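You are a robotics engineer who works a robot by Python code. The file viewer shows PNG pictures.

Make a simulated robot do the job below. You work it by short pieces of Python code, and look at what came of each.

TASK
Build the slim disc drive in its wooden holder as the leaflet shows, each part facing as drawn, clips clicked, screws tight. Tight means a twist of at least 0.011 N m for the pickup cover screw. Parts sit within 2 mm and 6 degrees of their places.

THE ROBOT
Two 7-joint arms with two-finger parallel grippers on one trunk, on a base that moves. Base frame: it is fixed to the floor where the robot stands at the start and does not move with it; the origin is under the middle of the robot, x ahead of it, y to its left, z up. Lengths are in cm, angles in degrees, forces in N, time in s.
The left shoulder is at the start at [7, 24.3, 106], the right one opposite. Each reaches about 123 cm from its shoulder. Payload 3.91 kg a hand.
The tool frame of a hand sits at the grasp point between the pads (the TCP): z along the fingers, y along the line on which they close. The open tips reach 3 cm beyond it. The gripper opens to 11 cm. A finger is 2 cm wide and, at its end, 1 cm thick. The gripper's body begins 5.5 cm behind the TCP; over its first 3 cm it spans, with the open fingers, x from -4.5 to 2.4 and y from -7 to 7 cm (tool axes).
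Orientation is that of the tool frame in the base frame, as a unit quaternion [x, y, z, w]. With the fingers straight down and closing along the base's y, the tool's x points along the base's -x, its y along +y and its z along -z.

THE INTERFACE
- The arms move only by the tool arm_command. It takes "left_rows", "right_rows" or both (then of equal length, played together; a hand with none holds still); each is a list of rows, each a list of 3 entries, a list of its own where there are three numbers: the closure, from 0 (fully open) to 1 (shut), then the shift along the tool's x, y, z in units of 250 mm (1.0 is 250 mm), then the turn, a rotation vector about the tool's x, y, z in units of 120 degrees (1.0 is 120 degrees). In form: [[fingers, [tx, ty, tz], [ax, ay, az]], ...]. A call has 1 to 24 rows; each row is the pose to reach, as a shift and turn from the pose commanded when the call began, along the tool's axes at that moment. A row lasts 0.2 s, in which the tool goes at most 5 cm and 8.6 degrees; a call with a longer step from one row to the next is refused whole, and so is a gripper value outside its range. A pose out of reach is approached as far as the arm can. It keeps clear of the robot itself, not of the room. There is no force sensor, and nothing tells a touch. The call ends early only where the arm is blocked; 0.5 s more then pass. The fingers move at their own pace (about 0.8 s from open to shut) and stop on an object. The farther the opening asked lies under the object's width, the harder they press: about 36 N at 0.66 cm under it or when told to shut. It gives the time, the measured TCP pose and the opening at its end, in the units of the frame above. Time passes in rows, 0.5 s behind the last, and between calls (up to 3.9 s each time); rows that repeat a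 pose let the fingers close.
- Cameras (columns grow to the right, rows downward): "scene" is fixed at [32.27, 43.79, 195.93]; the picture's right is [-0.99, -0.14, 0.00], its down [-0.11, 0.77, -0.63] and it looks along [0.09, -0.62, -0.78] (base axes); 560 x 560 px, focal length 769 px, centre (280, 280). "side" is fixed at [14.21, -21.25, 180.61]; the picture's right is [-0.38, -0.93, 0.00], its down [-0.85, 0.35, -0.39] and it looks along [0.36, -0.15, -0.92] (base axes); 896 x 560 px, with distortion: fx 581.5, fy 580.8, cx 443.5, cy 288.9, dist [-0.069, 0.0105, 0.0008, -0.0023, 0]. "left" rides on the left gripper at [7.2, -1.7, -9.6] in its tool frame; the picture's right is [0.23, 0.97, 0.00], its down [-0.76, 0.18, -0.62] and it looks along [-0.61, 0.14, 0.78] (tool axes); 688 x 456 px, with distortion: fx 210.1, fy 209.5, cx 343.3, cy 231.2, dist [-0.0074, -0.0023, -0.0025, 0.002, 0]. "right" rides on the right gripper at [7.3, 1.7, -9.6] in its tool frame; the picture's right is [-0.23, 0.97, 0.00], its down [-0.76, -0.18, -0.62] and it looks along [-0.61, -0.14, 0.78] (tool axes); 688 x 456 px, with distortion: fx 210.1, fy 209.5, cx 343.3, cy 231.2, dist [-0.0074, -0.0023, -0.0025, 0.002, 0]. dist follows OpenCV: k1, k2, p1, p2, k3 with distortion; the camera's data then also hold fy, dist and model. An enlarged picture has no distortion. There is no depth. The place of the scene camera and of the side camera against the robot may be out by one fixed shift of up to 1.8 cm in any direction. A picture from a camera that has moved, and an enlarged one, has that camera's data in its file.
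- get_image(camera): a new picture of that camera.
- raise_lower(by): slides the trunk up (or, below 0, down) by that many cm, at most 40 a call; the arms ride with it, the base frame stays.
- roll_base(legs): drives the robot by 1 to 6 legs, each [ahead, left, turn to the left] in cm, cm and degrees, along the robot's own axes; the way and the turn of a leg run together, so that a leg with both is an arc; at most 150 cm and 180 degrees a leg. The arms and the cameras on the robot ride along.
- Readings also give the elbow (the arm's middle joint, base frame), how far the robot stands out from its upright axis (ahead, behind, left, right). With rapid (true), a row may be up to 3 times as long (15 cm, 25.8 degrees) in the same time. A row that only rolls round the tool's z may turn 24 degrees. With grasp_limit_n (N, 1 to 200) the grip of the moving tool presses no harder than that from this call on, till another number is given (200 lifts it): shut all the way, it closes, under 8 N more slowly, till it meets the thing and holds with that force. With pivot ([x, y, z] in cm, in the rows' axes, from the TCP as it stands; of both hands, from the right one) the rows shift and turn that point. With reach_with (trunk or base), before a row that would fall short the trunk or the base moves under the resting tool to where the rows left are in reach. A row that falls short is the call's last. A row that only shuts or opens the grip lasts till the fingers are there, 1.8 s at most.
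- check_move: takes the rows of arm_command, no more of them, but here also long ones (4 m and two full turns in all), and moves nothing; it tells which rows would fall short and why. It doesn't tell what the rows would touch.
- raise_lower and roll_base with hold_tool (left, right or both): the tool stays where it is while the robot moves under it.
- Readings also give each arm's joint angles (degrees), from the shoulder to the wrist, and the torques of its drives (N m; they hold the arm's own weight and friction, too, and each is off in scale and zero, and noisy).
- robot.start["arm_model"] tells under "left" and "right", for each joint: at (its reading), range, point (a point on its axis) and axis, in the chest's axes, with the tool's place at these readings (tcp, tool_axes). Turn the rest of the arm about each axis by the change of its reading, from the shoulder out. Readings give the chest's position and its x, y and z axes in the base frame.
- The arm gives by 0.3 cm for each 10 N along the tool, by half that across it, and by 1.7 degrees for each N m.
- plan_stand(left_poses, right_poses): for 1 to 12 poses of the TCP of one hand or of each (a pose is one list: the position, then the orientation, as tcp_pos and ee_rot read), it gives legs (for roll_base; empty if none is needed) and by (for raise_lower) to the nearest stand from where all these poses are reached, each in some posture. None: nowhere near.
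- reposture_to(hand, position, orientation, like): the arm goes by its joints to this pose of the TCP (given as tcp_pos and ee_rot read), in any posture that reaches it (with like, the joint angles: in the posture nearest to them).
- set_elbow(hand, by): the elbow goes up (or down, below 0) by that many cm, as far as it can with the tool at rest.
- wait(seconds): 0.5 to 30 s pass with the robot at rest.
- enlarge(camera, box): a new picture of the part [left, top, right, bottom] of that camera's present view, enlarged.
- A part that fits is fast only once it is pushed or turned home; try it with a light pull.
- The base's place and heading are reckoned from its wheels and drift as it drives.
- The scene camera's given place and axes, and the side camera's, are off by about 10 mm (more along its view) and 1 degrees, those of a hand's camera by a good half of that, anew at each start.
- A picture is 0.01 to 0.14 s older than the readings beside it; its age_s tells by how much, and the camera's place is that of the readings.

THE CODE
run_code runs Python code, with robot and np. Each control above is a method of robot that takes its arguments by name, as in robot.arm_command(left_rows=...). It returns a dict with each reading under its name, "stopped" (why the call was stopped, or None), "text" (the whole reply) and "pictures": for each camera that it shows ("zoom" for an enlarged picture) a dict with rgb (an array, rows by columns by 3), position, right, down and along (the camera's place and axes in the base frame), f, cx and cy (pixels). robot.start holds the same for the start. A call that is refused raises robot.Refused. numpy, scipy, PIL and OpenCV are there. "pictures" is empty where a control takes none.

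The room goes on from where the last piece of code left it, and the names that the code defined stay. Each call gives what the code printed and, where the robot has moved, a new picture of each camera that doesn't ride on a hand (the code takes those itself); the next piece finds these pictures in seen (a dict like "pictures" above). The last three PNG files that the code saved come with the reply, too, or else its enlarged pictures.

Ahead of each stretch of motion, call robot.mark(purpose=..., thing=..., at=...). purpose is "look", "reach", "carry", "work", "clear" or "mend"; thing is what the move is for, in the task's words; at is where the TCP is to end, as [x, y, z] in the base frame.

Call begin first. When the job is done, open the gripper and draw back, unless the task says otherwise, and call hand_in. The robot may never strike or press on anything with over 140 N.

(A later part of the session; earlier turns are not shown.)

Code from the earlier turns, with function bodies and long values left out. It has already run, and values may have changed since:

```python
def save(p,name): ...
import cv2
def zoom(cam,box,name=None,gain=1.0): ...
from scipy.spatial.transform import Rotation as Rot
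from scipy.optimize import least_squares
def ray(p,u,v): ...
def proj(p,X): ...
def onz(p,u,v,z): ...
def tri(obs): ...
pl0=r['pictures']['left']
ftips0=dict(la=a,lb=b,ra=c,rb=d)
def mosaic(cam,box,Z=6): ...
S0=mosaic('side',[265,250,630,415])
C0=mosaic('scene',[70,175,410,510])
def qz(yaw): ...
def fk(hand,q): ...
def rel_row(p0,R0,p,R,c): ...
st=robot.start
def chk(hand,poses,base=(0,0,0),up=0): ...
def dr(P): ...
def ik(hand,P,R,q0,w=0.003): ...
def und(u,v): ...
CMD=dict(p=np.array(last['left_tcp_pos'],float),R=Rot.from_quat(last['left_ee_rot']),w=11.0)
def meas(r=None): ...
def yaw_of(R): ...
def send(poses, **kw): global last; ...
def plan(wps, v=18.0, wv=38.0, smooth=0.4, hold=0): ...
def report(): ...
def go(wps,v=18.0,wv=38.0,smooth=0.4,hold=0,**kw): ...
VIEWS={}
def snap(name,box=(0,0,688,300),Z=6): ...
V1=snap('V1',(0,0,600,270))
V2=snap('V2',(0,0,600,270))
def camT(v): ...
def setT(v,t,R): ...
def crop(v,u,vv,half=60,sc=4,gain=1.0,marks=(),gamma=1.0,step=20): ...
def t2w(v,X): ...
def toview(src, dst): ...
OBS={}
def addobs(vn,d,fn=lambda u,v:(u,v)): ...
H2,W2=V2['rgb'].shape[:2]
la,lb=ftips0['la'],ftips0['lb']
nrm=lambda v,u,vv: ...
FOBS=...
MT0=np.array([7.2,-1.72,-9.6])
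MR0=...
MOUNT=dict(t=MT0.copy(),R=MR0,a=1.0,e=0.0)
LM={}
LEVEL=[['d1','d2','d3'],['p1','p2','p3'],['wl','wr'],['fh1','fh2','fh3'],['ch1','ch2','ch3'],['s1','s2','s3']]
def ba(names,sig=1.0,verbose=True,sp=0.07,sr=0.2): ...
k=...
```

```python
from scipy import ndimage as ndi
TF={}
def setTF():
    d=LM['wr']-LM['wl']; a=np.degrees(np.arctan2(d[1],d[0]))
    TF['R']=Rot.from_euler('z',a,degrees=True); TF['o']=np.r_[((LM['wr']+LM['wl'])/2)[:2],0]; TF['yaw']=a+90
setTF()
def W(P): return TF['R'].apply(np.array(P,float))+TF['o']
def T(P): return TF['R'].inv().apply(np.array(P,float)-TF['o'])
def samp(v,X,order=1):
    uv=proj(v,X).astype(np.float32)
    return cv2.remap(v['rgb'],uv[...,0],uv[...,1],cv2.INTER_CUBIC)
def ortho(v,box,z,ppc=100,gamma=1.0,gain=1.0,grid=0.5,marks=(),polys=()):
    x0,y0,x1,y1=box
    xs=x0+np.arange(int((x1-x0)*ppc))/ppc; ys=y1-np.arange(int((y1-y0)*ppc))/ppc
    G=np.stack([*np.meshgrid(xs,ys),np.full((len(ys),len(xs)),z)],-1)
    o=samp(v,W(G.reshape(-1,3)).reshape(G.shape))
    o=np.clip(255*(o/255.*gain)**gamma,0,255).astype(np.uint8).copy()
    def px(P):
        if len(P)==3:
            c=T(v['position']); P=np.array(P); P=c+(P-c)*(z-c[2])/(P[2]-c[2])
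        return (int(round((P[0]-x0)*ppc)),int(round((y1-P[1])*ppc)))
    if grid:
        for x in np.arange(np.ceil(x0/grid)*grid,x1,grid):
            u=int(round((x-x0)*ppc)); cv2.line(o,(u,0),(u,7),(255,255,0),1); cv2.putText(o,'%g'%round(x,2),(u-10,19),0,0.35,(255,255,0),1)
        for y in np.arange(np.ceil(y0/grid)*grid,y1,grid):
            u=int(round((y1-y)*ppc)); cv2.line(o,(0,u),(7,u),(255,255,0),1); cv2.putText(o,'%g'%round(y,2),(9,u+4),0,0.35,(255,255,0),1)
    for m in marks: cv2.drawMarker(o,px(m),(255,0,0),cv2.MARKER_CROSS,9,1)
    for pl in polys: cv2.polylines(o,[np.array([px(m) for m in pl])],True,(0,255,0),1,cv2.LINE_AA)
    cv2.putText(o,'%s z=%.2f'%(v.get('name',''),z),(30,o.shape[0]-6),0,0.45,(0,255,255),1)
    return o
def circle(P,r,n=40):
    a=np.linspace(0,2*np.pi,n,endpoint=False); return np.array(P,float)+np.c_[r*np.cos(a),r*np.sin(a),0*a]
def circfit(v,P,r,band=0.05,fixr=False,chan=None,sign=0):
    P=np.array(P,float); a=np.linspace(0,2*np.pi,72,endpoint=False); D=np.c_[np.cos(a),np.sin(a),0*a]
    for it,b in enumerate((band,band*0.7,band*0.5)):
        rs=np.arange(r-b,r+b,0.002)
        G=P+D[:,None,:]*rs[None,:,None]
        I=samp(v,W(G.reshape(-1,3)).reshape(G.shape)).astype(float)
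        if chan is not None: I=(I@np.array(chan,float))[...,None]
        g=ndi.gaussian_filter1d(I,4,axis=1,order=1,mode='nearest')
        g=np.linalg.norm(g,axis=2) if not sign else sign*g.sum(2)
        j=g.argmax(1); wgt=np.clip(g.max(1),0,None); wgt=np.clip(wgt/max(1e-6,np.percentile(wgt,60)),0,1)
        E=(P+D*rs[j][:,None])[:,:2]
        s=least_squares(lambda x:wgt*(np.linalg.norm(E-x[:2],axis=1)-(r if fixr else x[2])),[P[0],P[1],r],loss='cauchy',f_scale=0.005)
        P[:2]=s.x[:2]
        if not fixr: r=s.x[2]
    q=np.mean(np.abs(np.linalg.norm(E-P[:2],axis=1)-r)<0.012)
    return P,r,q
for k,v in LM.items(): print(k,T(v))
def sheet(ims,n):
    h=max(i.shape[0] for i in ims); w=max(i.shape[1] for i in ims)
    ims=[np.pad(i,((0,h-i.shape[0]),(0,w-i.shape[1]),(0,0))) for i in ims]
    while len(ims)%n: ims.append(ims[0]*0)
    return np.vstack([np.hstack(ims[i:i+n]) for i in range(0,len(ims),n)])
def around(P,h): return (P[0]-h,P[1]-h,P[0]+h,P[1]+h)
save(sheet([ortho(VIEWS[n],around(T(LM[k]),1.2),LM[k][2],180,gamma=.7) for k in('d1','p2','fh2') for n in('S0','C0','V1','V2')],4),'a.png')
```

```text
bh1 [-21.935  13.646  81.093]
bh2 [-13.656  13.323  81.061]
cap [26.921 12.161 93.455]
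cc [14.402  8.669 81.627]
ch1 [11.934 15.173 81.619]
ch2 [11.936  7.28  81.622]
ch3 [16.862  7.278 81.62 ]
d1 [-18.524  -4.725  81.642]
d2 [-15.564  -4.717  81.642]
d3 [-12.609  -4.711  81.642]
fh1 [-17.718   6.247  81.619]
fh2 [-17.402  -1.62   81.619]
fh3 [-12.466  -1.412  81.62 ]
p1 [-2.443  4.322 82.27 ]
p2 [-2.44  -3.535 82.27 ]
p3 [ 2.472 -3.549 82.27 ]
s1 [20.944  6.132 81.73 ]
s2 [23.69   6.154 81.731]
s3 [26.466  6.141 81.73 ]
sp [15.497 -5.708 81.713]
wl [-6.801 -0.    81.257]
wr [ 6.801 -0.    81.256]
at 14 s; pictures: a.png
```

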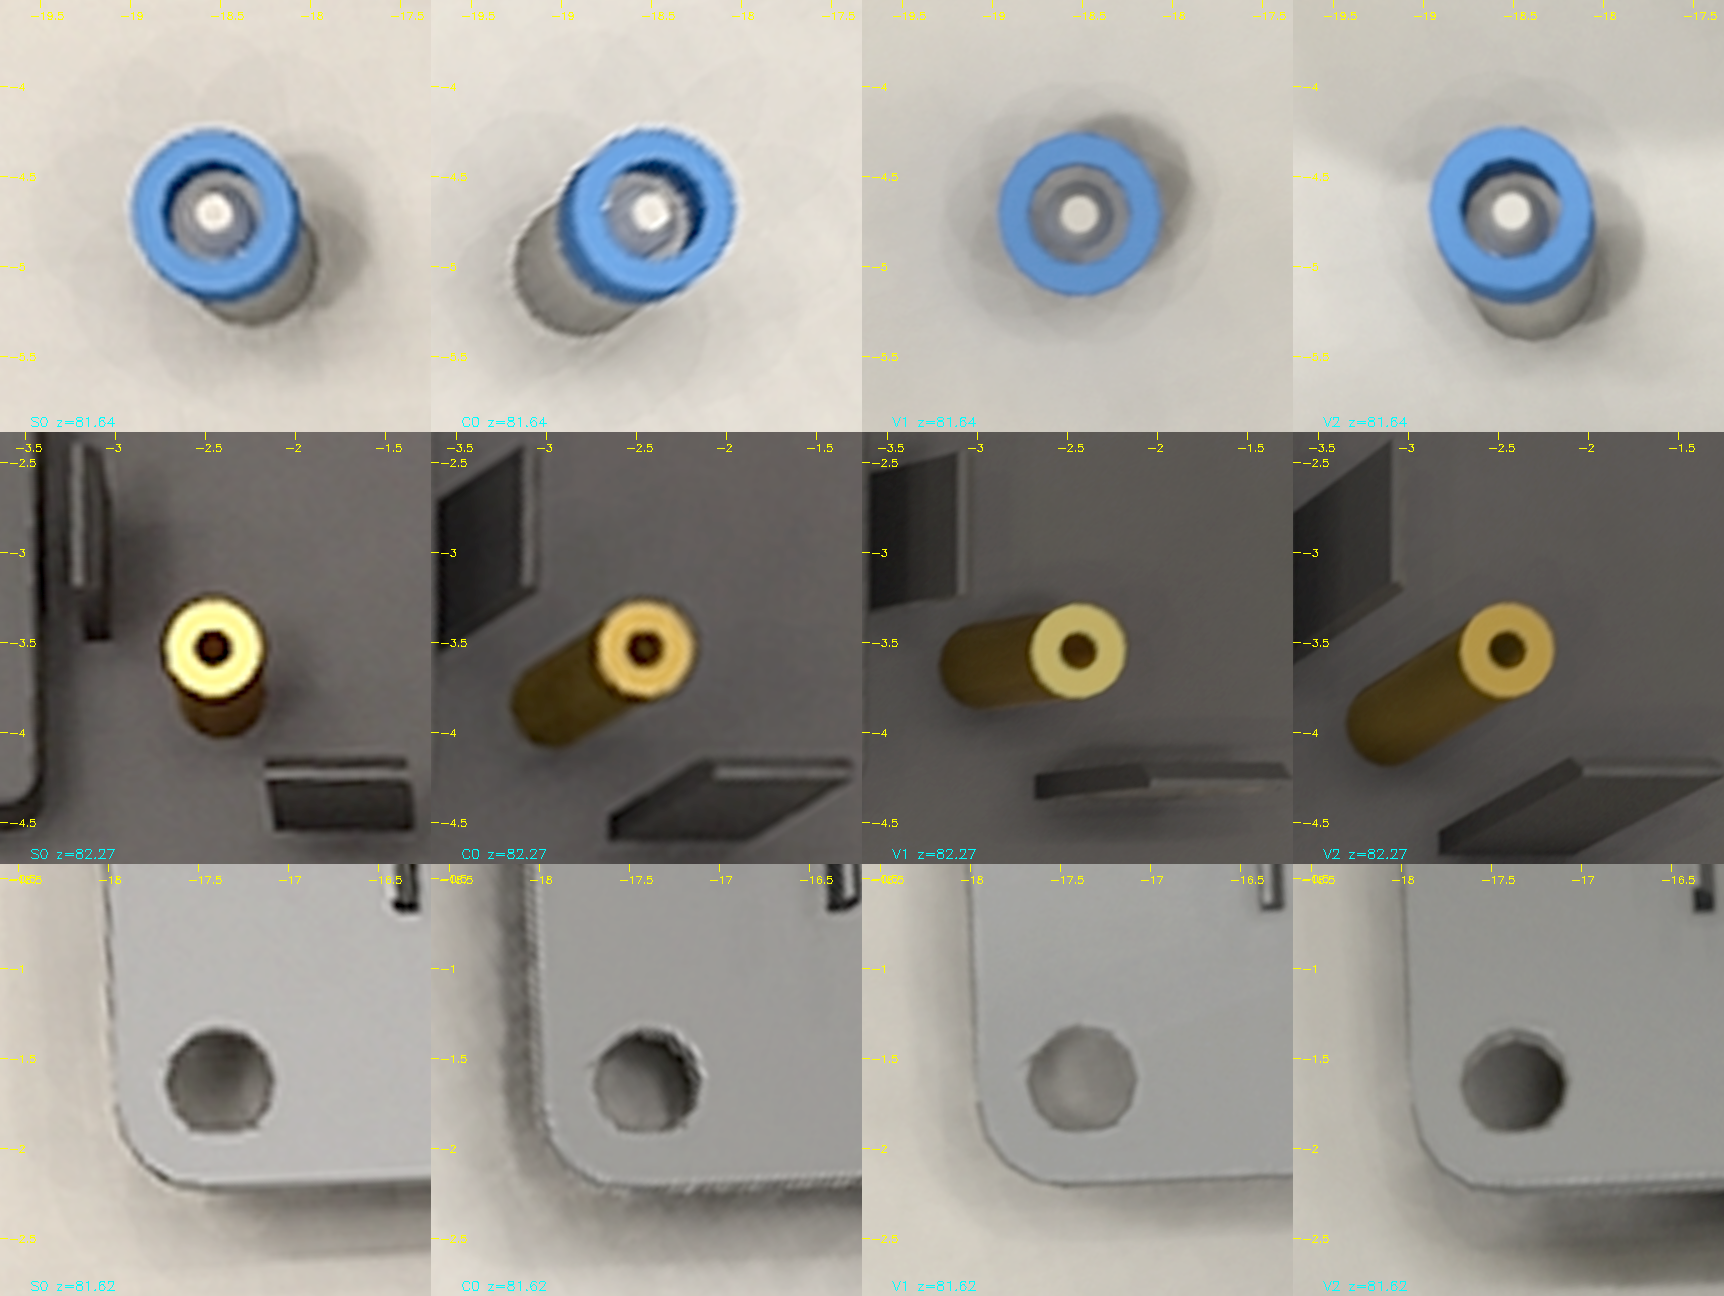

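```python
SPEC={'d':(0.10,0.035),'w':(0.28,0.06),'p':(0.258,0.05),'fh':(0.29,0.05),'ch':(0.13,0.05),'r':(0.28,0.04),'cc':(1.33,0.08)}
def kind(k): return k if k=='cc' else ('w' if k in('wl','wr') else k.rstrip('0123456789'))
def inview(v,P,m=25):
    u,vv=proj(v,W(P)); H_,W_=v['rgb'].shape[:2]
    return m<u<W_-m and m<vv<H_-m and v['rgb'][int(vv)-m:int(vv)+m:5,int(u)-m:int(u)+m:5].max(-1).min()>0
def refine(n,keys,show=None,qmin=0.6,P0=None):
    v=VIEWS[n]
    for k in keys:
        P=T(LM[k]); r,b=SPEC[kind(k)]
        if (n,k) in OBS: P=T(onz(v,*OBS[(n,k)],LM[k][2]))
        if not inview(v,P): continue
        P,r2,q=circfit(v,P,r,b,chan=(1,1,0) if kind(k)=='p' else None,sign=-1 if kind(k) in 'pdw' else 0)
        ok=q>=qmin and abs(r2-r)<0.03
        if ok: OBS[(n,k)]=proj(v,W(P))
        else: OBS.pop((n,k),None)
        if show is not None:
            o=ortho(v,around(P,max(.45,r*1.3)),P[2],150/2/max(.45,r*1.3),gamma=.7,grid=0,polys=[circle(P,r2)] if ok else []); cv2.putText(o,'%s %.3f %.1f'%(k,r2,q),(2,12),0,0.4,(255,0,0),1); show.append(o)
for i in '123': LM['r'+i]=LM['d'+i]+[0,0,0.02]
LEVEL.append(['r1','r2','r3'])
ims=[]
for n in('S0','C0','V1','V2'): refine(n,['d1','d2','d3','r1','r2','r3','wl','wr','p1','p2','p3','fh1','fh2','fh3','ch1','ch2','ch3','cc'],ims)
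save(sheet(ims,12),'a.png')
for k in('cap','bh1','bh2'): 
    for n in('S0','C0'): OBS.pop((n,k),None)
ba(['S0','C0','V1','V2'],sig=0.7); setTF()
for k,v in LM.items(): print(k,T(v))
```

```text
S0 rms 0.20 d [-0.318  0.42   0.776 -0.175 -1.007  0.243] {}
C0 rms 0.24 d [ 0.965  0.625  0.9    0.103  0.228 -0.28 ] {}
V1 rms 0.18 d [-0.001 -0.02  -0.046 -0.02  -0.077 -0.017] {}
V2 rms 0.18 d [-0.     0.018  0.041  0.05   0.011  0.061] {}
finger res [-0.1  0.3 -0.4  0.5  0.6  0.3 -0.2 -0.2  0.2 -0.9 -0.5  0.1 -0.4 -0.8  0.5  0.2  0.3  0.3]
mount [ 7.747 -1.864 -9.522] [ 0.104 -0.726 -0.543] a,e 0.977306880030046 0.11582606413693718 sd [0.044 0.042 0.046 0.163 0.152 0.057 0.006 0.014]
bh1 [-21.972  13.64   81.093]
bh2 [-13.693  13.325  81.061]
cap [26.885 12.203 93.455]
cc [14.375  8.673 81.558]
ch1 [11.912 15.187 81.561]
ch2 [11.917  7.296 81.563]
ch3 [16.843  7.297 81.56 ]
d1 [-18.537  -4.737  81.658]
d2 [-15.575  -4.738  81.66 ]
d3 [-12.613  -4.736  81.659]
fh1 [-17.751   6.263  81.546]
fh2 [-17.406  -1.63   81.546]
fh3 [-12.472  -1.417  81.544]
p1 [-2.467  4.331 82.253]
p2 [-2.457 -3.551 82.253]
p3 [ 2.473 -3.55  82.252]
s1 [20.924  6.138 81.689]
s2 [23.666  6.158 81.694]
s3 [26.443  6.146 81.688]
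sp [15.483 -5.725 81.727]
wl [-6.801 -0.    81.215]
wr [ 6.801 -0.    81.218]
r1 [-18.539  -4.736  81.699]
r2 [-15.575  -4.74   81.699]
r3 [-12.617  -4.737  81.698]
at 14 s; pictures: a.png
```

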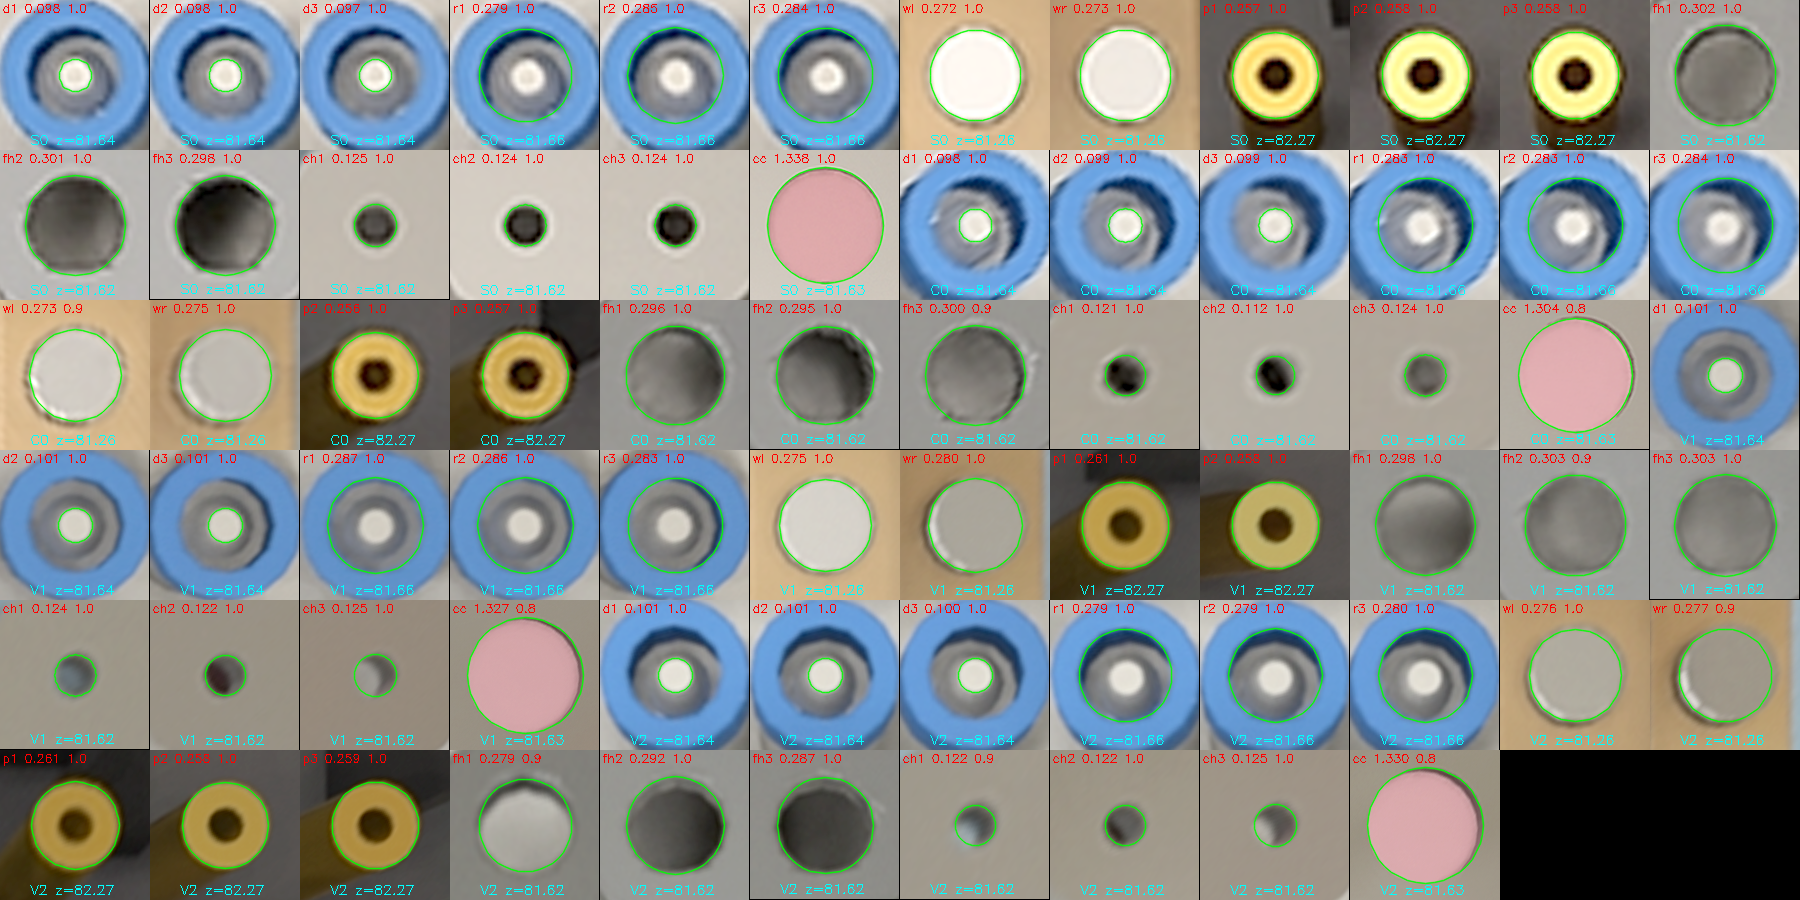

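```python
save(sheet([ortho(VIEWS[n],(-7.5,-7.2,7.5,7.2),81.3,62,gamma=.55,grid=1) for n in('S0','C0','V1','V2')],2),'a.png')
for n in('S0','C0','V1','V2'): print(n,T(VIEWS[n]['position']))
```

```text
S0 [  2.911 -31.467 181.386]
C0 [-64.345 -41.845 196.83 ]
V1 [-18.678  -6.093 109.649]
V2 [-16.199 -12.09  100.731]
at 14 s; pictures: a.png
```

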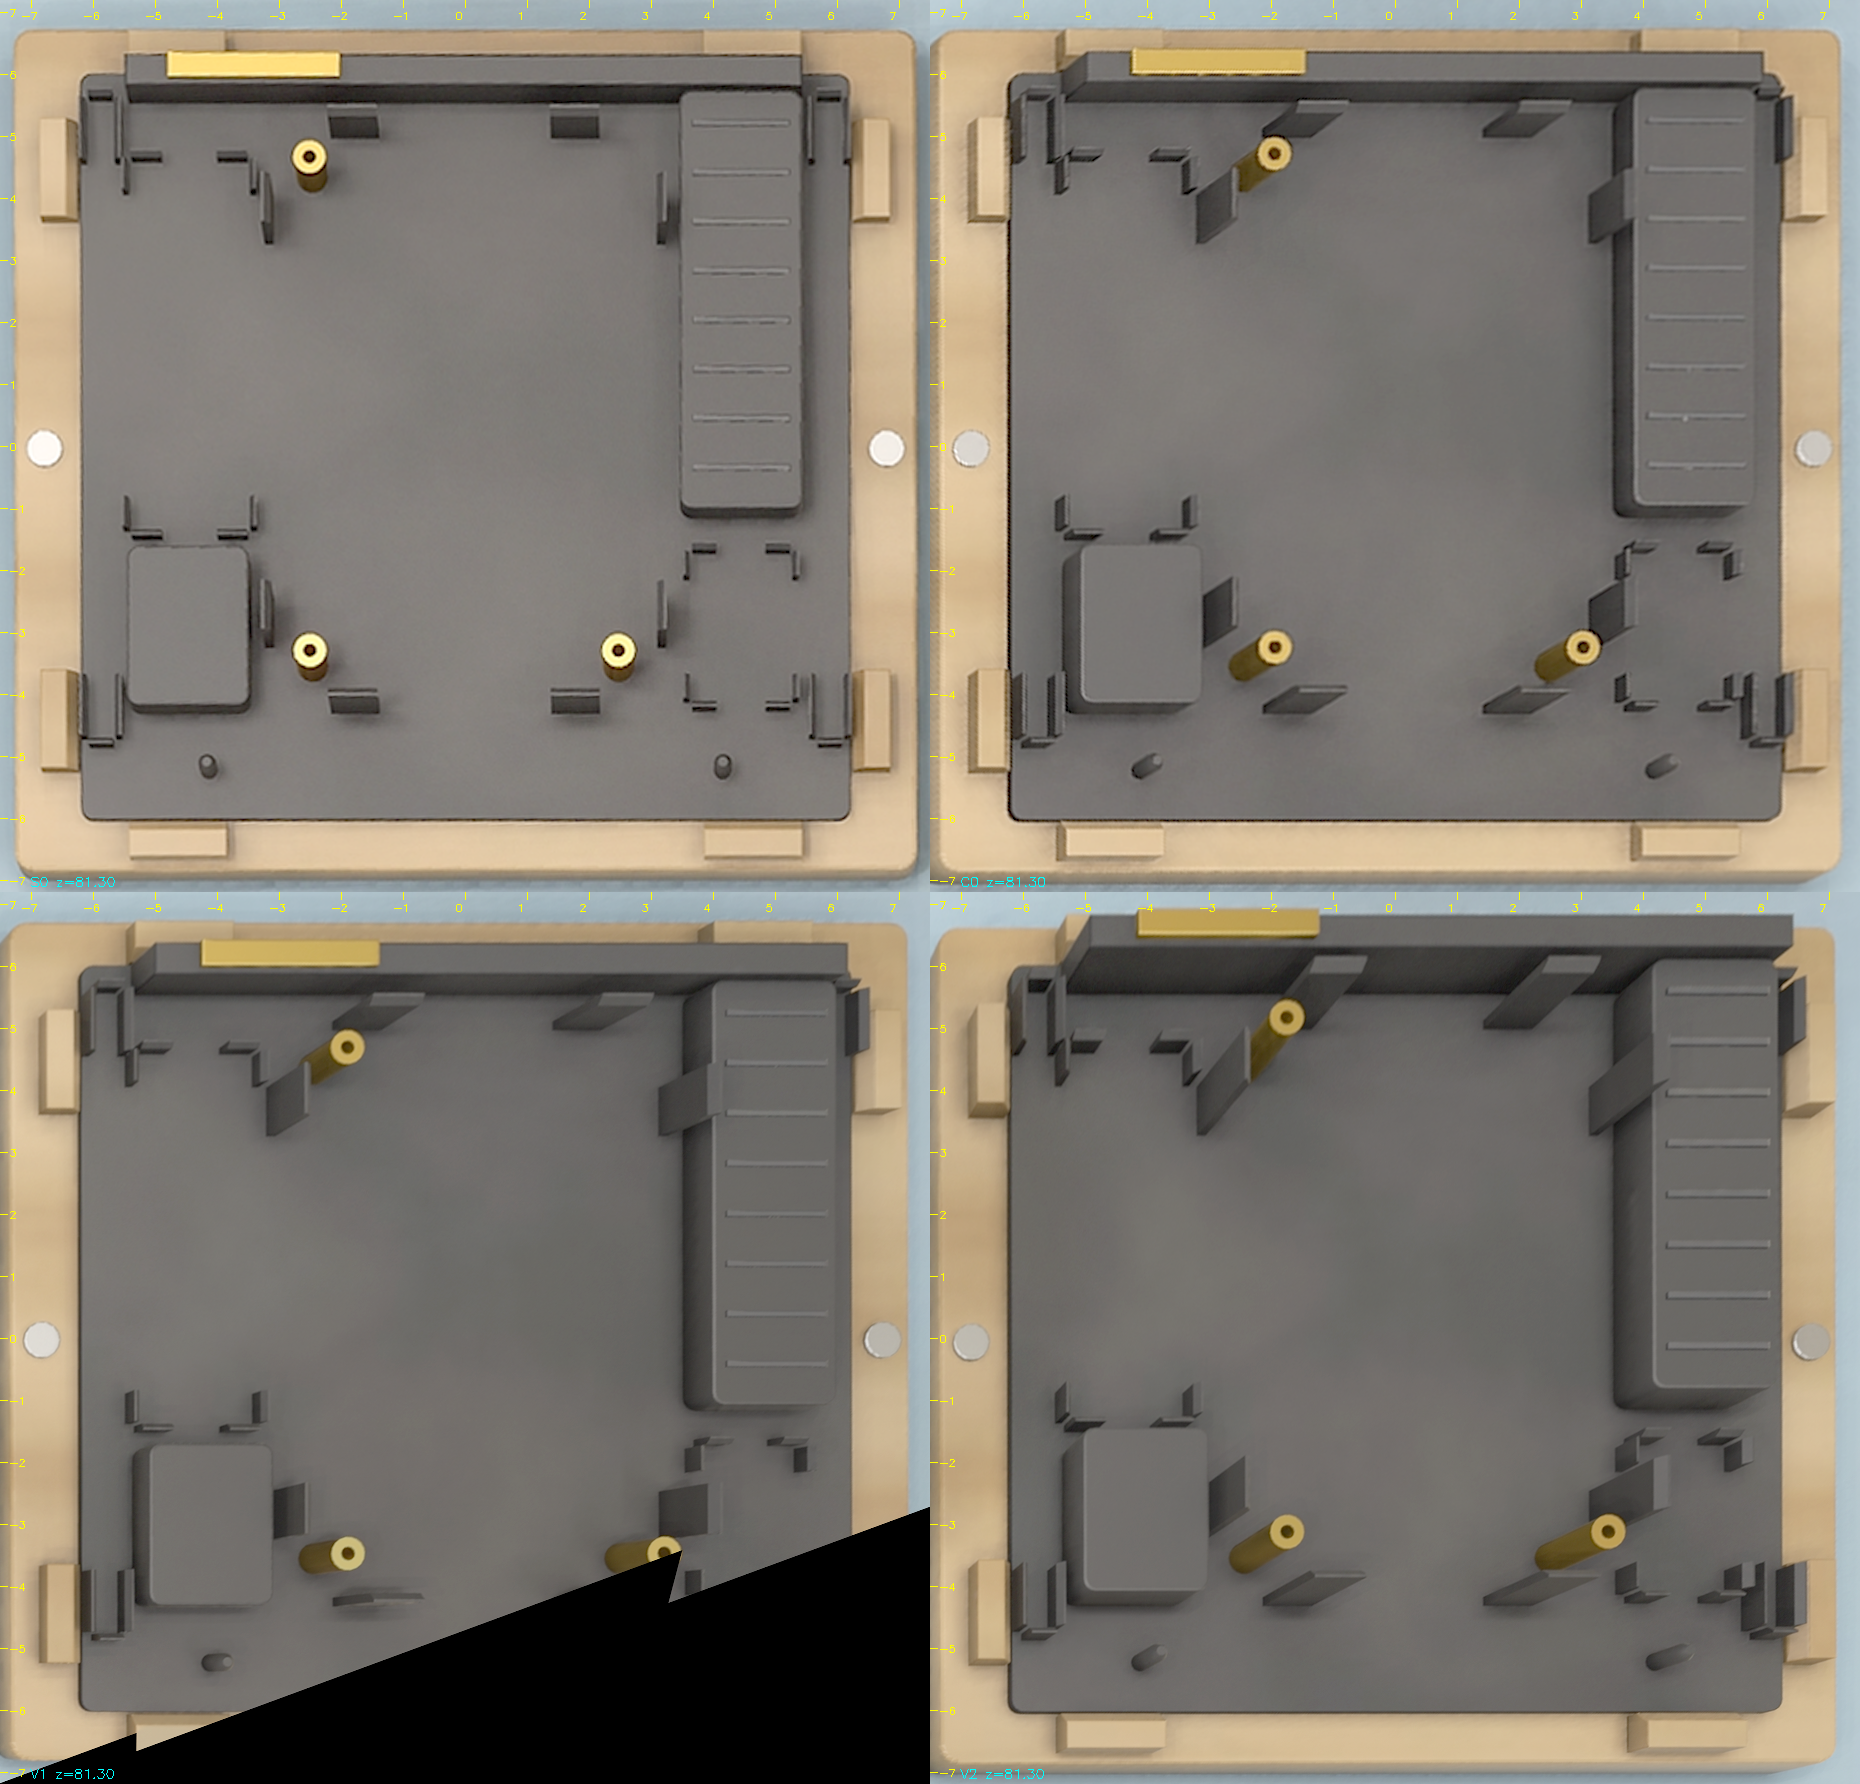

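```python
def circsearch(v,P,r,rad=0.25,chan=None,sign=0):
    ppc=100; h=rad+r+0.05
    xs=np.arange(-h,h,1/ppc); G=np.stack([*np.meshgrid(P[0]+xs,P[1]+xs),np.full((len(xs),len(xs)),P[2])],-1)
    I=samp(v,W(G.reshape(-1,3)).reshape(G.shape)).astype(np.float32)
    I=I@np.array(chan or (1,1,1),np.float32) if (sign or chan) else I
    if I.ndim==2: I=I[...,None]
    gx=ndi.gaussian_filter(I,(1.2,1.2,0),order=(0,1,0)); gy=ndi.gaussian_filter(I,(1.2,1.2,0),order=(1,0,0))
    n=int(rad*ppc); c=len(xs)//2; sc=np.zeros((2*n+1,2*n+1))
    for a in np.linspace(0,2*np.pi,48,endpoint=False):
        dx,dy=int(round(r*ppc*np.cos(a))),int(round(r*ppc*np.sin(a)))
        sl=(slice(c+dy-n,c+dy+n+1),slice(c+dx-n,c+dx+n+1))
        g=gx[sl]*np.cos(a)+gy[sl]*np.sin(a)
        g=np.clip(sign*g.sum(2),0,None) if sign else np.linalg.norm(g,axis=2)
        sc+=np.sqrt(g)
    j,i=np.unravel_index(sc.argmax(),sc.shape)
    return np.array([P[0]+xs[c+i-n],P[1]+xs[c+j-n],P[2]])
def cargs(k): return dict(chan=(1,1,0) if kind(k)=='p' else None,sign=-1 if kind(k) in ('p','d','w') else 0)
def RT(psi): return qz(TF['yaw']+psi)
def snap(name,box=(120,20,590,275),Z=6):
    m=mosaic('left',list(box),Z); p,R,w=meas()
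    m.update(tcp=p,R=R,w=w,name=name,cmd=(CMD['p'].copy(),CMD['R']),nom=camT(m)); VIEWS[name]=m
    for key in [k for k in OBS if k[0]==name]: OBS.pop(key)
    m['tp'],m['tR']=p,R
    setT(m,p+R.apply(MOUNT['t']),R*MOUNT['R']); return m
def hidden(v,P):
    # is the bench point P behind a finger, seen from the hand camera?
    c=MOUNT['t']; X=v['tR'].inv().apply(W(P)-v['tp'])
    for s in np.linspace(0,1,200):
        q=c+(X-c)*s
        if abs(q[0])<1.2 and -6<q[2]<3.0 and v['w']/2-0.15<abs(q[1])<v['w']/2+(1.35 if q[2]>0.5 else 1.9): return True
        if q[0]<2.6 and q[2]<-5.3 and abs(q[1])<7: return True
    return False
def detect(n,keys,rad=0.25,show=None):
    v=VIEWS[n]; ks=[]
    for k in keys:
        P=T(LM[k])
        if not inview(v,P,40) or hidden(v,P): continue
        OBS[(n,k)]=proj(v,W(circsearch(v,P,SPEC[kind(k)][0],rad,**cargs(k)))); ks.append(k)
    refine(n,ks,show)
def pnp(n,sp=0.15,sr=0.25,quiet=False):
    v=VIEWS[n]; ks=[k for (m,k) in OBS if m==n and k in LM]
    X=np.array([LM[k] for k in ks]); U=np.array([OBS[(n,k)] for k in ks])
    def cam(d):
        R=Rot.from_rotvec(np.radians(d[3:]))*v['R']; p=v['tcp']+d[:3]; return p+R.apply(MOUNT['t']),R*MOUNT['R'],p,R
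    def f(d):
        t,R,_,_=cam(d); Y=R.inv().apply(X-t)
        return np.r_[(Y[:,:2]/Y[:,2:]*v['f']+[v['cx'],v['cy']]-U).ravel()/0.5,d[:3]/sp,d[3:]/sr]
    s=least_squares(f,np.zeros(6),loss='cauchy',f_scale=3)
    t,R,p,Rt=cam(s.x); setT(v,t,R); v['tp'],v['tR']=p,Rt
    rs=f(s.x)[:-6].reshape(-1,2)*0.5
    if not quiet:
        print(n,'pnp',{k:round(float(np.linalg.norm(r_)),1) for k,r_ in zip(ks,rs)},'true-read',TF['R'].inv().apply(s.x[:3]),TF['R'].inv().apply(s.x[3:]))
        tip=T(p+Rt.apply([0,0,3])); ct=T(v['cmd'][0]+v['cmd'][1].apply([0,0,3])) if 'cmd' in v else tip
        print('  tip',tip,'psi %.2f'%(yaw_of(Rt)-TF['yaw']),'axis',TF['R'].inv().apply(Rt.apply([0,0,1]))*57.3,'tip-cmdtip',tip-ct)
def tipw(P,psi,w=None,**k):
    R=RT(psi); d=dict(p=W(P)-R.apply([0,0,3]),R=R,**k)
    if w is not None: d['w']=w
    return d
go([tipw([-18.54,-4.74,83.0],45,2.0)],wv=36,hold=1)
```

```text
t 16.3 tcp [ 47.22 -12.71  85.99] yaw 19.58 w 2.09 | meas-cmd [-0.001  0.14  -0.01 ] rot [ 0.113  0.02  -0.131] | elbow [63.97, 34.97, 105.49] q [68.7, 36.2, -90.5, 132.2, -111.9, 91.8, -46.2] tq [46.59, 1.14, 24.85, 11.64, -0.25, 0.36, -0.28]
at 16 s; pictures: scene, side
```

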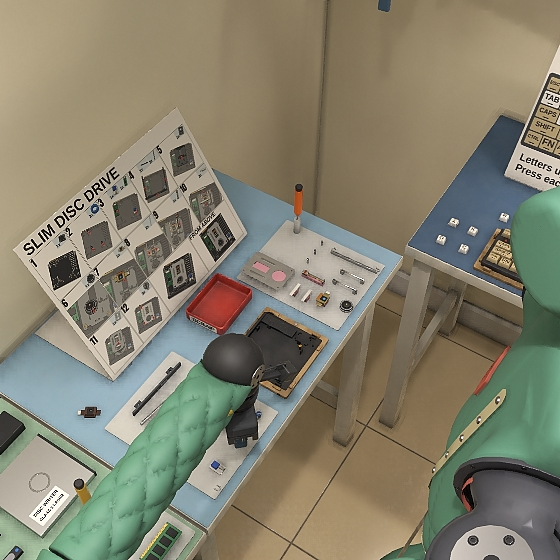

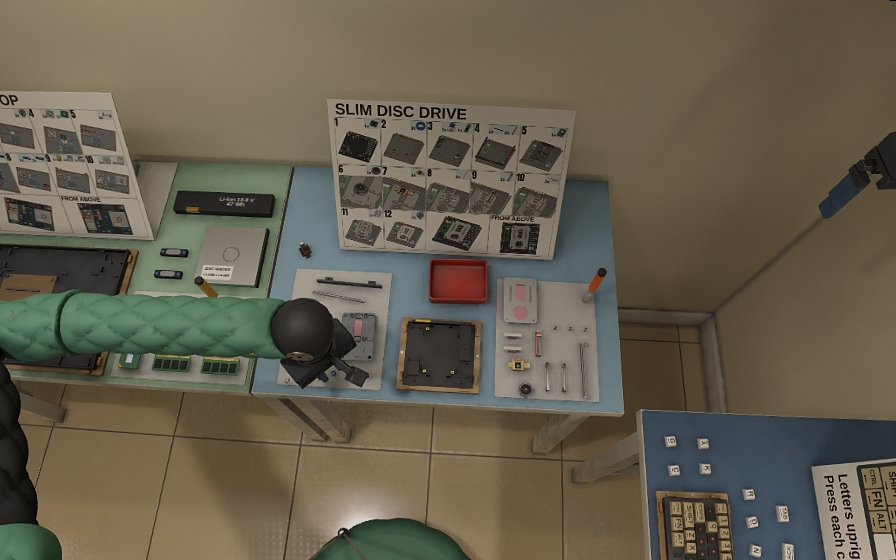

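```python
ALL=['d1','d2','d3','r1','r2','r3','wl','wr','p1','p2','p3','fh1','fh2','fh3','ch1','ch2','ch3']
V3=snap('V3',(20,20,590,300)); ims=[]
detect('V3',ALL,0.3,ims); pnp('V3')
save(sheet(ims,8),'b.png')
save(cv2.resize(np.rot90(V3['rgb'],2).copy(),None,fx=0.5,fy=0.5,interpolation=cv2.INTER_AREA),'a.png')
```

```text
V3 pnp {'d1': 0.3, 'd2': 0.1, 'd3': 0.3, 'r1': 0.2, 'r2': 0.4, 'r3': 0.1, 'wl': 0.6, 'p1': 0.4, 'fh1': 0.5, 'fh2': 0.2, 'fh3': 1.1} true-read [-0.11  -0.082  0.203] [0.116 0.001 0.007]
  tip [-18.781  -4.88   83.193] psi 44.88 axis [ -0.095   0.05  -57.3  ] tip-cmdtip [-0.241 -0.14   0.193]
at 16 s; pictures: b.png, a.png
```

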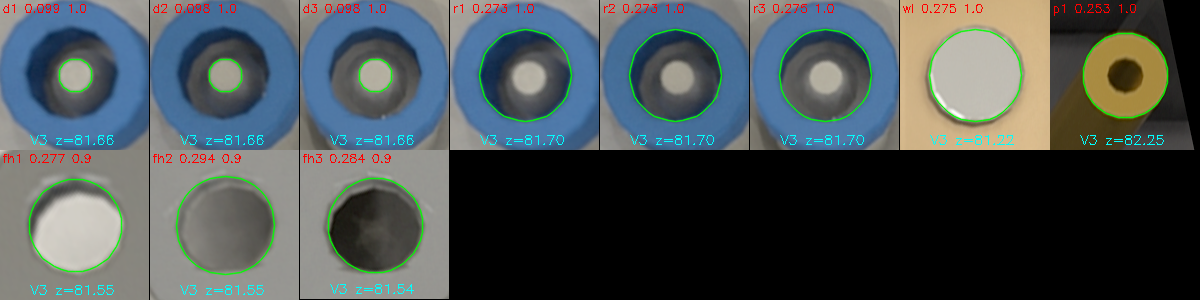

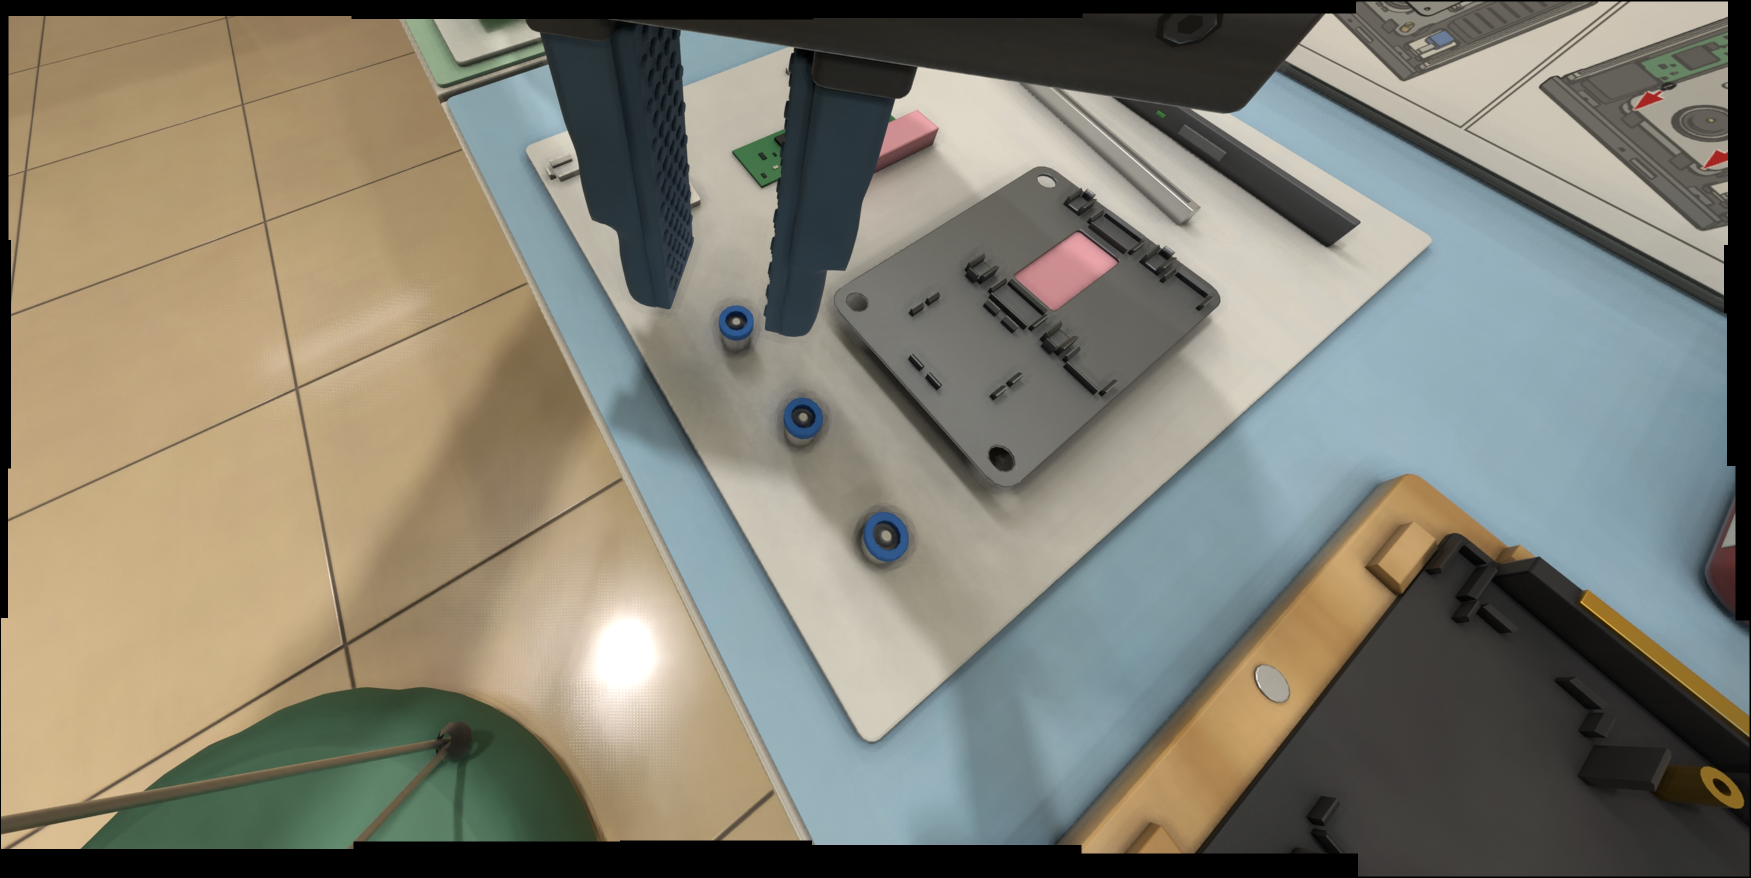

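```python
def fcorners(v,w=None,e=None):
    w=v['w'] if w is None else w; e=MOUNT['e'] if e is None else e
    return np.array([[sx*MOUNT['a'],s*(w/2+e),3] for s in(-1,1) for sx in(1,-1)])
def tproj(v,X):
    Y=MOUNT['R'].inv().apply(np.array(X,float)-MOUNT['t']); return Y[...,:2]/Y[...,2:]*v['f']+[v['cx'],v['cy']]
pts=tproj(V3,fcorners(V3)); print(pts)
save(np.hstack([crop(V3,*pts[0],50,6,gamma=.6,marks=pts),crop(V3,*pts[2],50,6,gamma=.6,marks=pts),crop(V3,*pts[3],50,6,gamma=.6,marks=pts)]),'a.png')
for v in (V1,V2,V3): print(v['R'].inv().apply(v['nom'][0]-v['tcp']), np.degrees((MR0.inv()*v['R'].inv()*v['nom'][1]).as_rotvec()))
print(Rot.from_quat(st['left_ee_rot']).inv().apply(pl0['position']-np.array(st['left_tcp_pos'])))
ba(['S0','C0','V1','V2','V3'],sig=0.7); setTF()
for k in ('r1','r2','r3','p1','p2','p3','wl'): print(k,T(LM[k]))
pnp('V3')
```

```text
[[1969.232 1095.763]
 [1937.728 1232.84 ]
 [2164.126 1137.947]
 [2118.311 1269.099]]
[ 7.23  -1.68  -9.637] [-0.07  -0.116  0.038]
[ 7.205 -1.858 -9.584] [0.027 0.015 0.004]
[ 7.326 -1.757 -9.706] [ 0.013 -0.118  0.025]
[ 7.346 -1.835 -9.45 ]
S0 rms 0.20 d [-0.53   0.416  1.485 -0.232 -0.982  0.224] {}
C0 rms 0.24 d [ 0.839  1.176  1.69   0.081  0.198 -0.281] {}
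V1 rms 0.18 d [ 0.037 -0.048 -0.037 -0.003 -0.089 -0.004] {}
V2 rms 0.17 d [-0.013 -0.01  -0.036  0.082  0.021  0.068] {}
V3 rms 0.18 d [-0.024  0.056  0.073 -0.055 -0.057  0.008] {}
finger res [-0.2  0.2 -0.4  0.4  0.7  0.3 -0.1 -0.1  0.2 -1.  -0.5  0.1 -0.4 -0.8  0.6  0.2  0.1  0.3]
mount [ 7.749 -1.856 -9.51 ] [ 0.076 -0.754 -0.553] a,e 0.9768906494661387 0.1125712109257218 sd [0.038 0.038 0.043 0.136 0.136 0.054 0.006 0.014]
r1 [-18.72   -4.782  81.431]
r2 [-15.73   -4.785  81.433]
r3 [-12.743  -4.783  81.432]
p1 [-2.493  4.373 81.99 ]
p2 [-2.485 -3.586 81.989]
p3 [ 2.492 -3.586 81.989]
wl [-6.867 -0.    80.936]
V3 pnp {'d1': 0.2, 'd2': 0.1, 'd3': 0.2, 'r1': 0.1, 'r2': 0.2, 'r3': 0.1, 'wl': 0.3, 'p1': 0.2, 'fh1': 0.2, 'fh2': 0.1, 'fh3': 0.6} true-read [-0.04  -0.047  0.075] [ 0.078 -0.02   0.009]
  tip [-18.896  -4.967  83.065] psi 44.87 axis [ -0.074   0.012 -57.3  ] tip-cmdtip [-0.17  -0.107  0.065]
at 16 s; pictures: a.png
```

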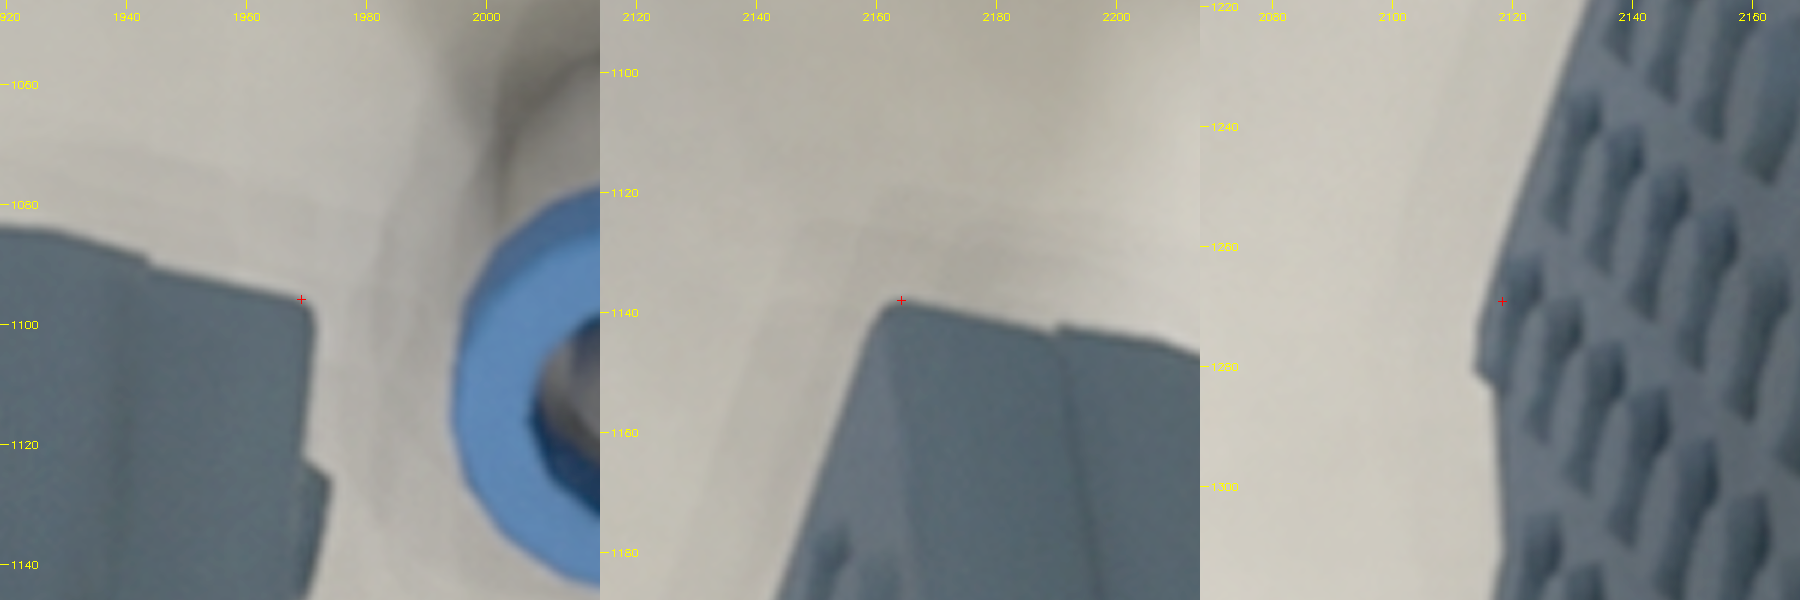

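```python
import inspect
FOBS=[(s,sx,{11.04:11.0,4.49:4.5}.get(w,w),uv) for s,sx,w,uv in FOBS]+[(-1,1,2.0,nrm(V3,1972,1096.3)),(1,1,2.0,nrm(V3,2161.5,1137.5))]
DIST=[('p2','p3',5.0),('p1','p2',8.0)]
def ba(names,sig=0.7,verbose=True,sp=0.07,sr=0.12):
    lms=sorted({k for (vn,k) in OBS if vn in names and sum((n,k) in OBS for n in names)>=2})
    for k in lms:
        if k not in LM: LM[k]=tri([(VIEWS[n],*OBS[(n,k)]) for n in names if (n,k) in OBS])[0]
    li={k:i for i,k in enumerate(lms)}
    ob={n:[k for k in lms if (n,k) in OBS] for n in names}
    def unpack(x):
        mt=MT0+x[:3]; mR=MR0*Rot.from_rotvec(np.radians(x[3:6])); a,e=1+x[6],x[7]
        cams={}
        for i,n in enumerate(names):
            d=x[8+6*i:14+6*i]; v=VIEWS[n]; dR=Rot.from_rotvec(np.radians(d[3:]))
            if 'tcp' in v:
                R=dR*v['R']; p=v['tcp']+d[:3]; cams[n]=(p+R.apply(mt),R*mR,p,R)
            else: cams[n]=(v['nom'][0]+d[:3],dR*v['nom'][1])
        return mt,mR,a,e,cams,x[8+6*len(names):].reshape(-1,3)
    def f(x,show=False):
        mt,mR,a,e,cams,X=unpack(x); out=[x[:3]/0.6,x[3:6]/0.7,[x[6]/0.1,x[7]/0.2]]
        for i,n in enumerate(names):
            v=VIEWS[n]; d=x[8+6*i:14+6*i]
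            out.append(d/np.array([sp]*3+[sr]*3 if 'tcp' in v else [1.5]*3+[1.5]*3))
            if not ob[n]: continue
            Y=cams[n][1].inv().apply(X[[li[k] for k in ob[n]]]-cams[n][0])
            rs=Y[:,:2]/Y[:,2:]*v['f']+[v['cx'],v['cy']]-np.array([OBS[(n,k)] for k in ob[n]])
            if show: print(n,'rms %.2f'%np.sqrt((rs**2).mean()),'d',d,{k:tuple(np.round(r_,1).tolist()) for k,r_ in zip(ob[n],rs) if np.abs(r_).max()>1.5*sig})
            out.append(rs.ravel()/(sig*(1 if 'tcp' in v else 0.5)))
        fr=[]
        for s,sx,w,uv in FOBS:
            Y=mR.inv().apply(np.array([sx*a,s*(w/2+e),3.0])-mt); fr.append((Y[:2]/Y[2]-uv)*1250)
        if show: print('finger res',np.round(np.array(fr).ravel(),1))
        out.append(np.array(fr).ravel()/1.0)
        for g in LEVEL:
            g=[k for k in g if k in li]
            if len(g)>1: z=X[[li[k] for k in g],2]; out.append((z-z.mean())/0.01)
        out.append([(np.linalg.norm(X[li[a_]]-X[li[b_]])-d_)/0.004 for a_,b_,d_ in DIST])
        return np.concatenate(out)
    x0=np.r_[np.zeros(8+6*len(names)),np.array([LM[k] for k in lms]).ravel()]
    s=least_squares(f,x0,loss='soft_l1',f_scale=2.0,x_scale='jac')
    mt,mR,a,e,cams,X=unpack(s.x); MOUNT.update(t=mt,R=mR,a=a,e=e)
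    for k in lms: LM[k]=X[li[k]]
    for n in names:
        setT(VIEWS[n],*cams[n][:2])
        if 'tcp' in VIEWS[n]: VIEWS[n]['tp'],VIEWS[n]['tR']=cams[n][2:]
    setTF()
    if verbose:
        f(s.x,True); sd=np.sqrt(np.diag(np.linalg.inv(s.jac.T@s.jac)))
        print('mount',mt,s.x[3:6],'a,e',a,e,'sd',sd[:8])
ba(['S0','C0','V1','V2','V3'])
for k in ('r1','r2','r3','p1','p2','p3','wl'): print(k,T(LM[k]))
pnp('V3')
```

```text
S0 rms 0.20 d [-0.633  0.354  1.856 -0.218 -0.97   0.23 ] {}
C0 rms 0.25 d [ 0.821  1.448  2.122  0.083  0.205 -0.278] {}
V1 rms 0.17 d [ 0.061 -0.038 -0.007 -0.02  -0.064 -0.021] {}
V2 rms 0.17 d [-0.026  0.002 -0.046  0.067  0.031  0.05 ] {}
V3 rms 0.18 d [-0.031  0.032  0.046 -0.05  -0.038 -0.004] {}
finger res [ 0.4  0.3  0.1  0.5  0.1  0.2 -0.7 -0.2 -0.8 -1.2  0.2  0.4  0.2 -0.6 -0.5 -0.   1.1  0.6  0.9  0.2 -1.  -0.3]
mount [ 7.734 -1.86  -9.486] [ 0.071 -0.726 -0.557] a,e 0.9747074414071042 0.11520867075146102 sd [0.029 0.03  0.031 0.102 0.109 0.051 0.005 0.009]
r1 [-18.811  -4.805  81.309]
r2 [-15.806  -4.808  81.31 ]
r3 [-12.804  -4.806  81.308]
p1 [-2.504  4.396 81.864]
p2 [-2.496 -3.603 81.865]
p3 [ 2.504 -3.603 81.864]
wl [-6.9    0.    80.808]
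V3 pnp {'d1': 0.2, 'd2': 0.1, 'd3': 0.2, 'r1': 0.1, 'r2': 0.2, 'r3': 0.1, 'wl': 0.3, 'p1': 0.2, 'fh1': 0.2, 'fh2': 0.1, 'fh3': 0.6} true-read [-0.015 -0.043  0.045] [ 0.072 -0.025 -0.005]
  tip [-18.941  -5.019  83.035] psi 44.85 axis [ -0.068   0.006 -57.3  ] tip-cmdtip [-0.145 -0.104  0.035]
at 16 s; pictures: none, as the robot has not moved
```

```python
OFF=dict(p=np.zeros(3),psi=0.0)
def setoff(n):
    v=VIEWS[n]; OFF['p']=T(v['tp']+v['tR'].apply([0,0,3]))-T(v['cmd'][0]+v['cmd'][1].apply([0,0,3])); OFF['psi']=((yaw_of(v['tR'])-yaw_of(v['cmd'][1]))+180)%360-180
def tipw(P,psi,w=None,**k):
    R=RT(psi-OFF['psi']); d=dict(p=W(np.array(P,float)-OFF['p'])-R.apply([0,0,3]),R=R,**k)
    if w is not None: d['w']=w
    return d
setoff('V3')
r1=T(LM['r1'])
go([tipw([r1[0],r1[1],82.2],45,1.6,v=4),tipw([r1[0],r1[1],81.14],45,1.6,v=3)])
```

```text
t 17.6 tcp [ 47.3  -12.94  84.18] yaw 19.58 w 1.68 | meas-cmd [-0.059  0.119  0.075] rot [ 0.226  0.04  -0.278] | elbow [63.93, 34.83, 104.29] q [67.6, 36.0, -91.5, 131.1, -113.6, 90.9, -46.9] tq [46.52, 0.97, 22.83, 12.41, -0.36, 0.05, -0.49]
at 18 s; pictures: scene, side
```

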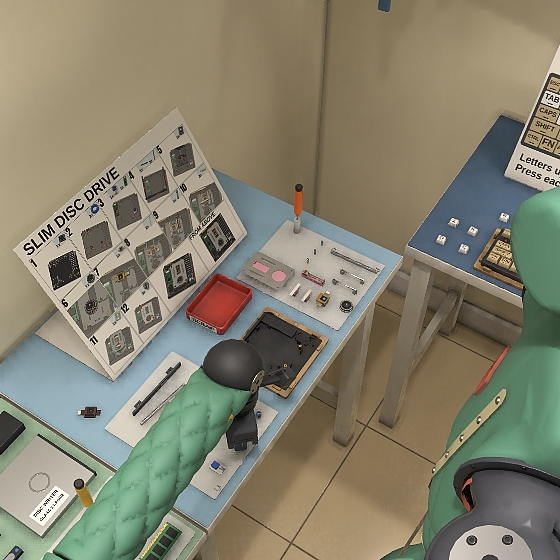

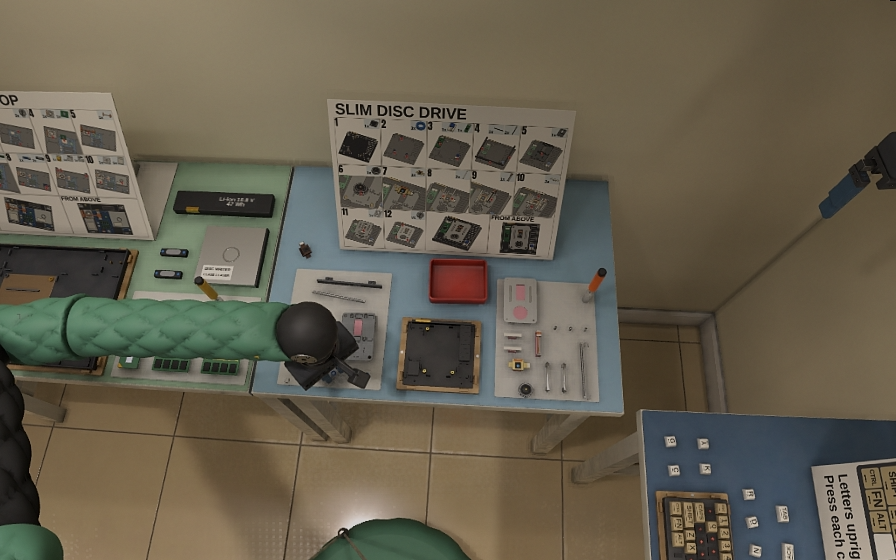

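```python
def show(v,name='a.png',sc=0.5,gamma=0.8,box=None):
    im=v['rgb'] if box is None else v['rgb'][box[1]:box[3],box[0]:box[2]]
    im=cv2.resize(np.rot90(im,2).copy(),None,fx=sc,fy=sc,interpolation=cv2.INTER_AREA if sc<1 else cv2.INTER_CUBIC)
    save((255*(im/255.)**gamma).astype(np.uint8),name)
def tipview(v,half=220,sc=2,gamma=0.7,X=(0,0,3),marks=()):
    c=tproj(v,X); o=crop(v,*c,half,sc,gamma=gamma,step=100000,marks=marks); return np.rot90(o,2).copy()
V4=snap('V4',(120,20,480,260)); ims=[]
detect('V4',ALL,0.3,ims); pnp('V4')
save(tipview(V4,200,2),'a.png')
```

```text
V4 pnp {'d1': 0.2, 'd2': 0.2, 'd3': 0.2, 'r1': 0.2, 'r2': 0.1, 'r3': 0.2, 'wl': 0.3, 'fh3': 0.7} true-read [-0.072 -0.03   0.006] [ 0.004 -0.075 -0.047]
  tip [-18.826  -4.843  81.186] psi 44.81 axis [ -0.113  -0.128 -57.3  ] tip-cmdtip [-0.161 -0.141  0.081]
at 18 s; pictures: a.png
```

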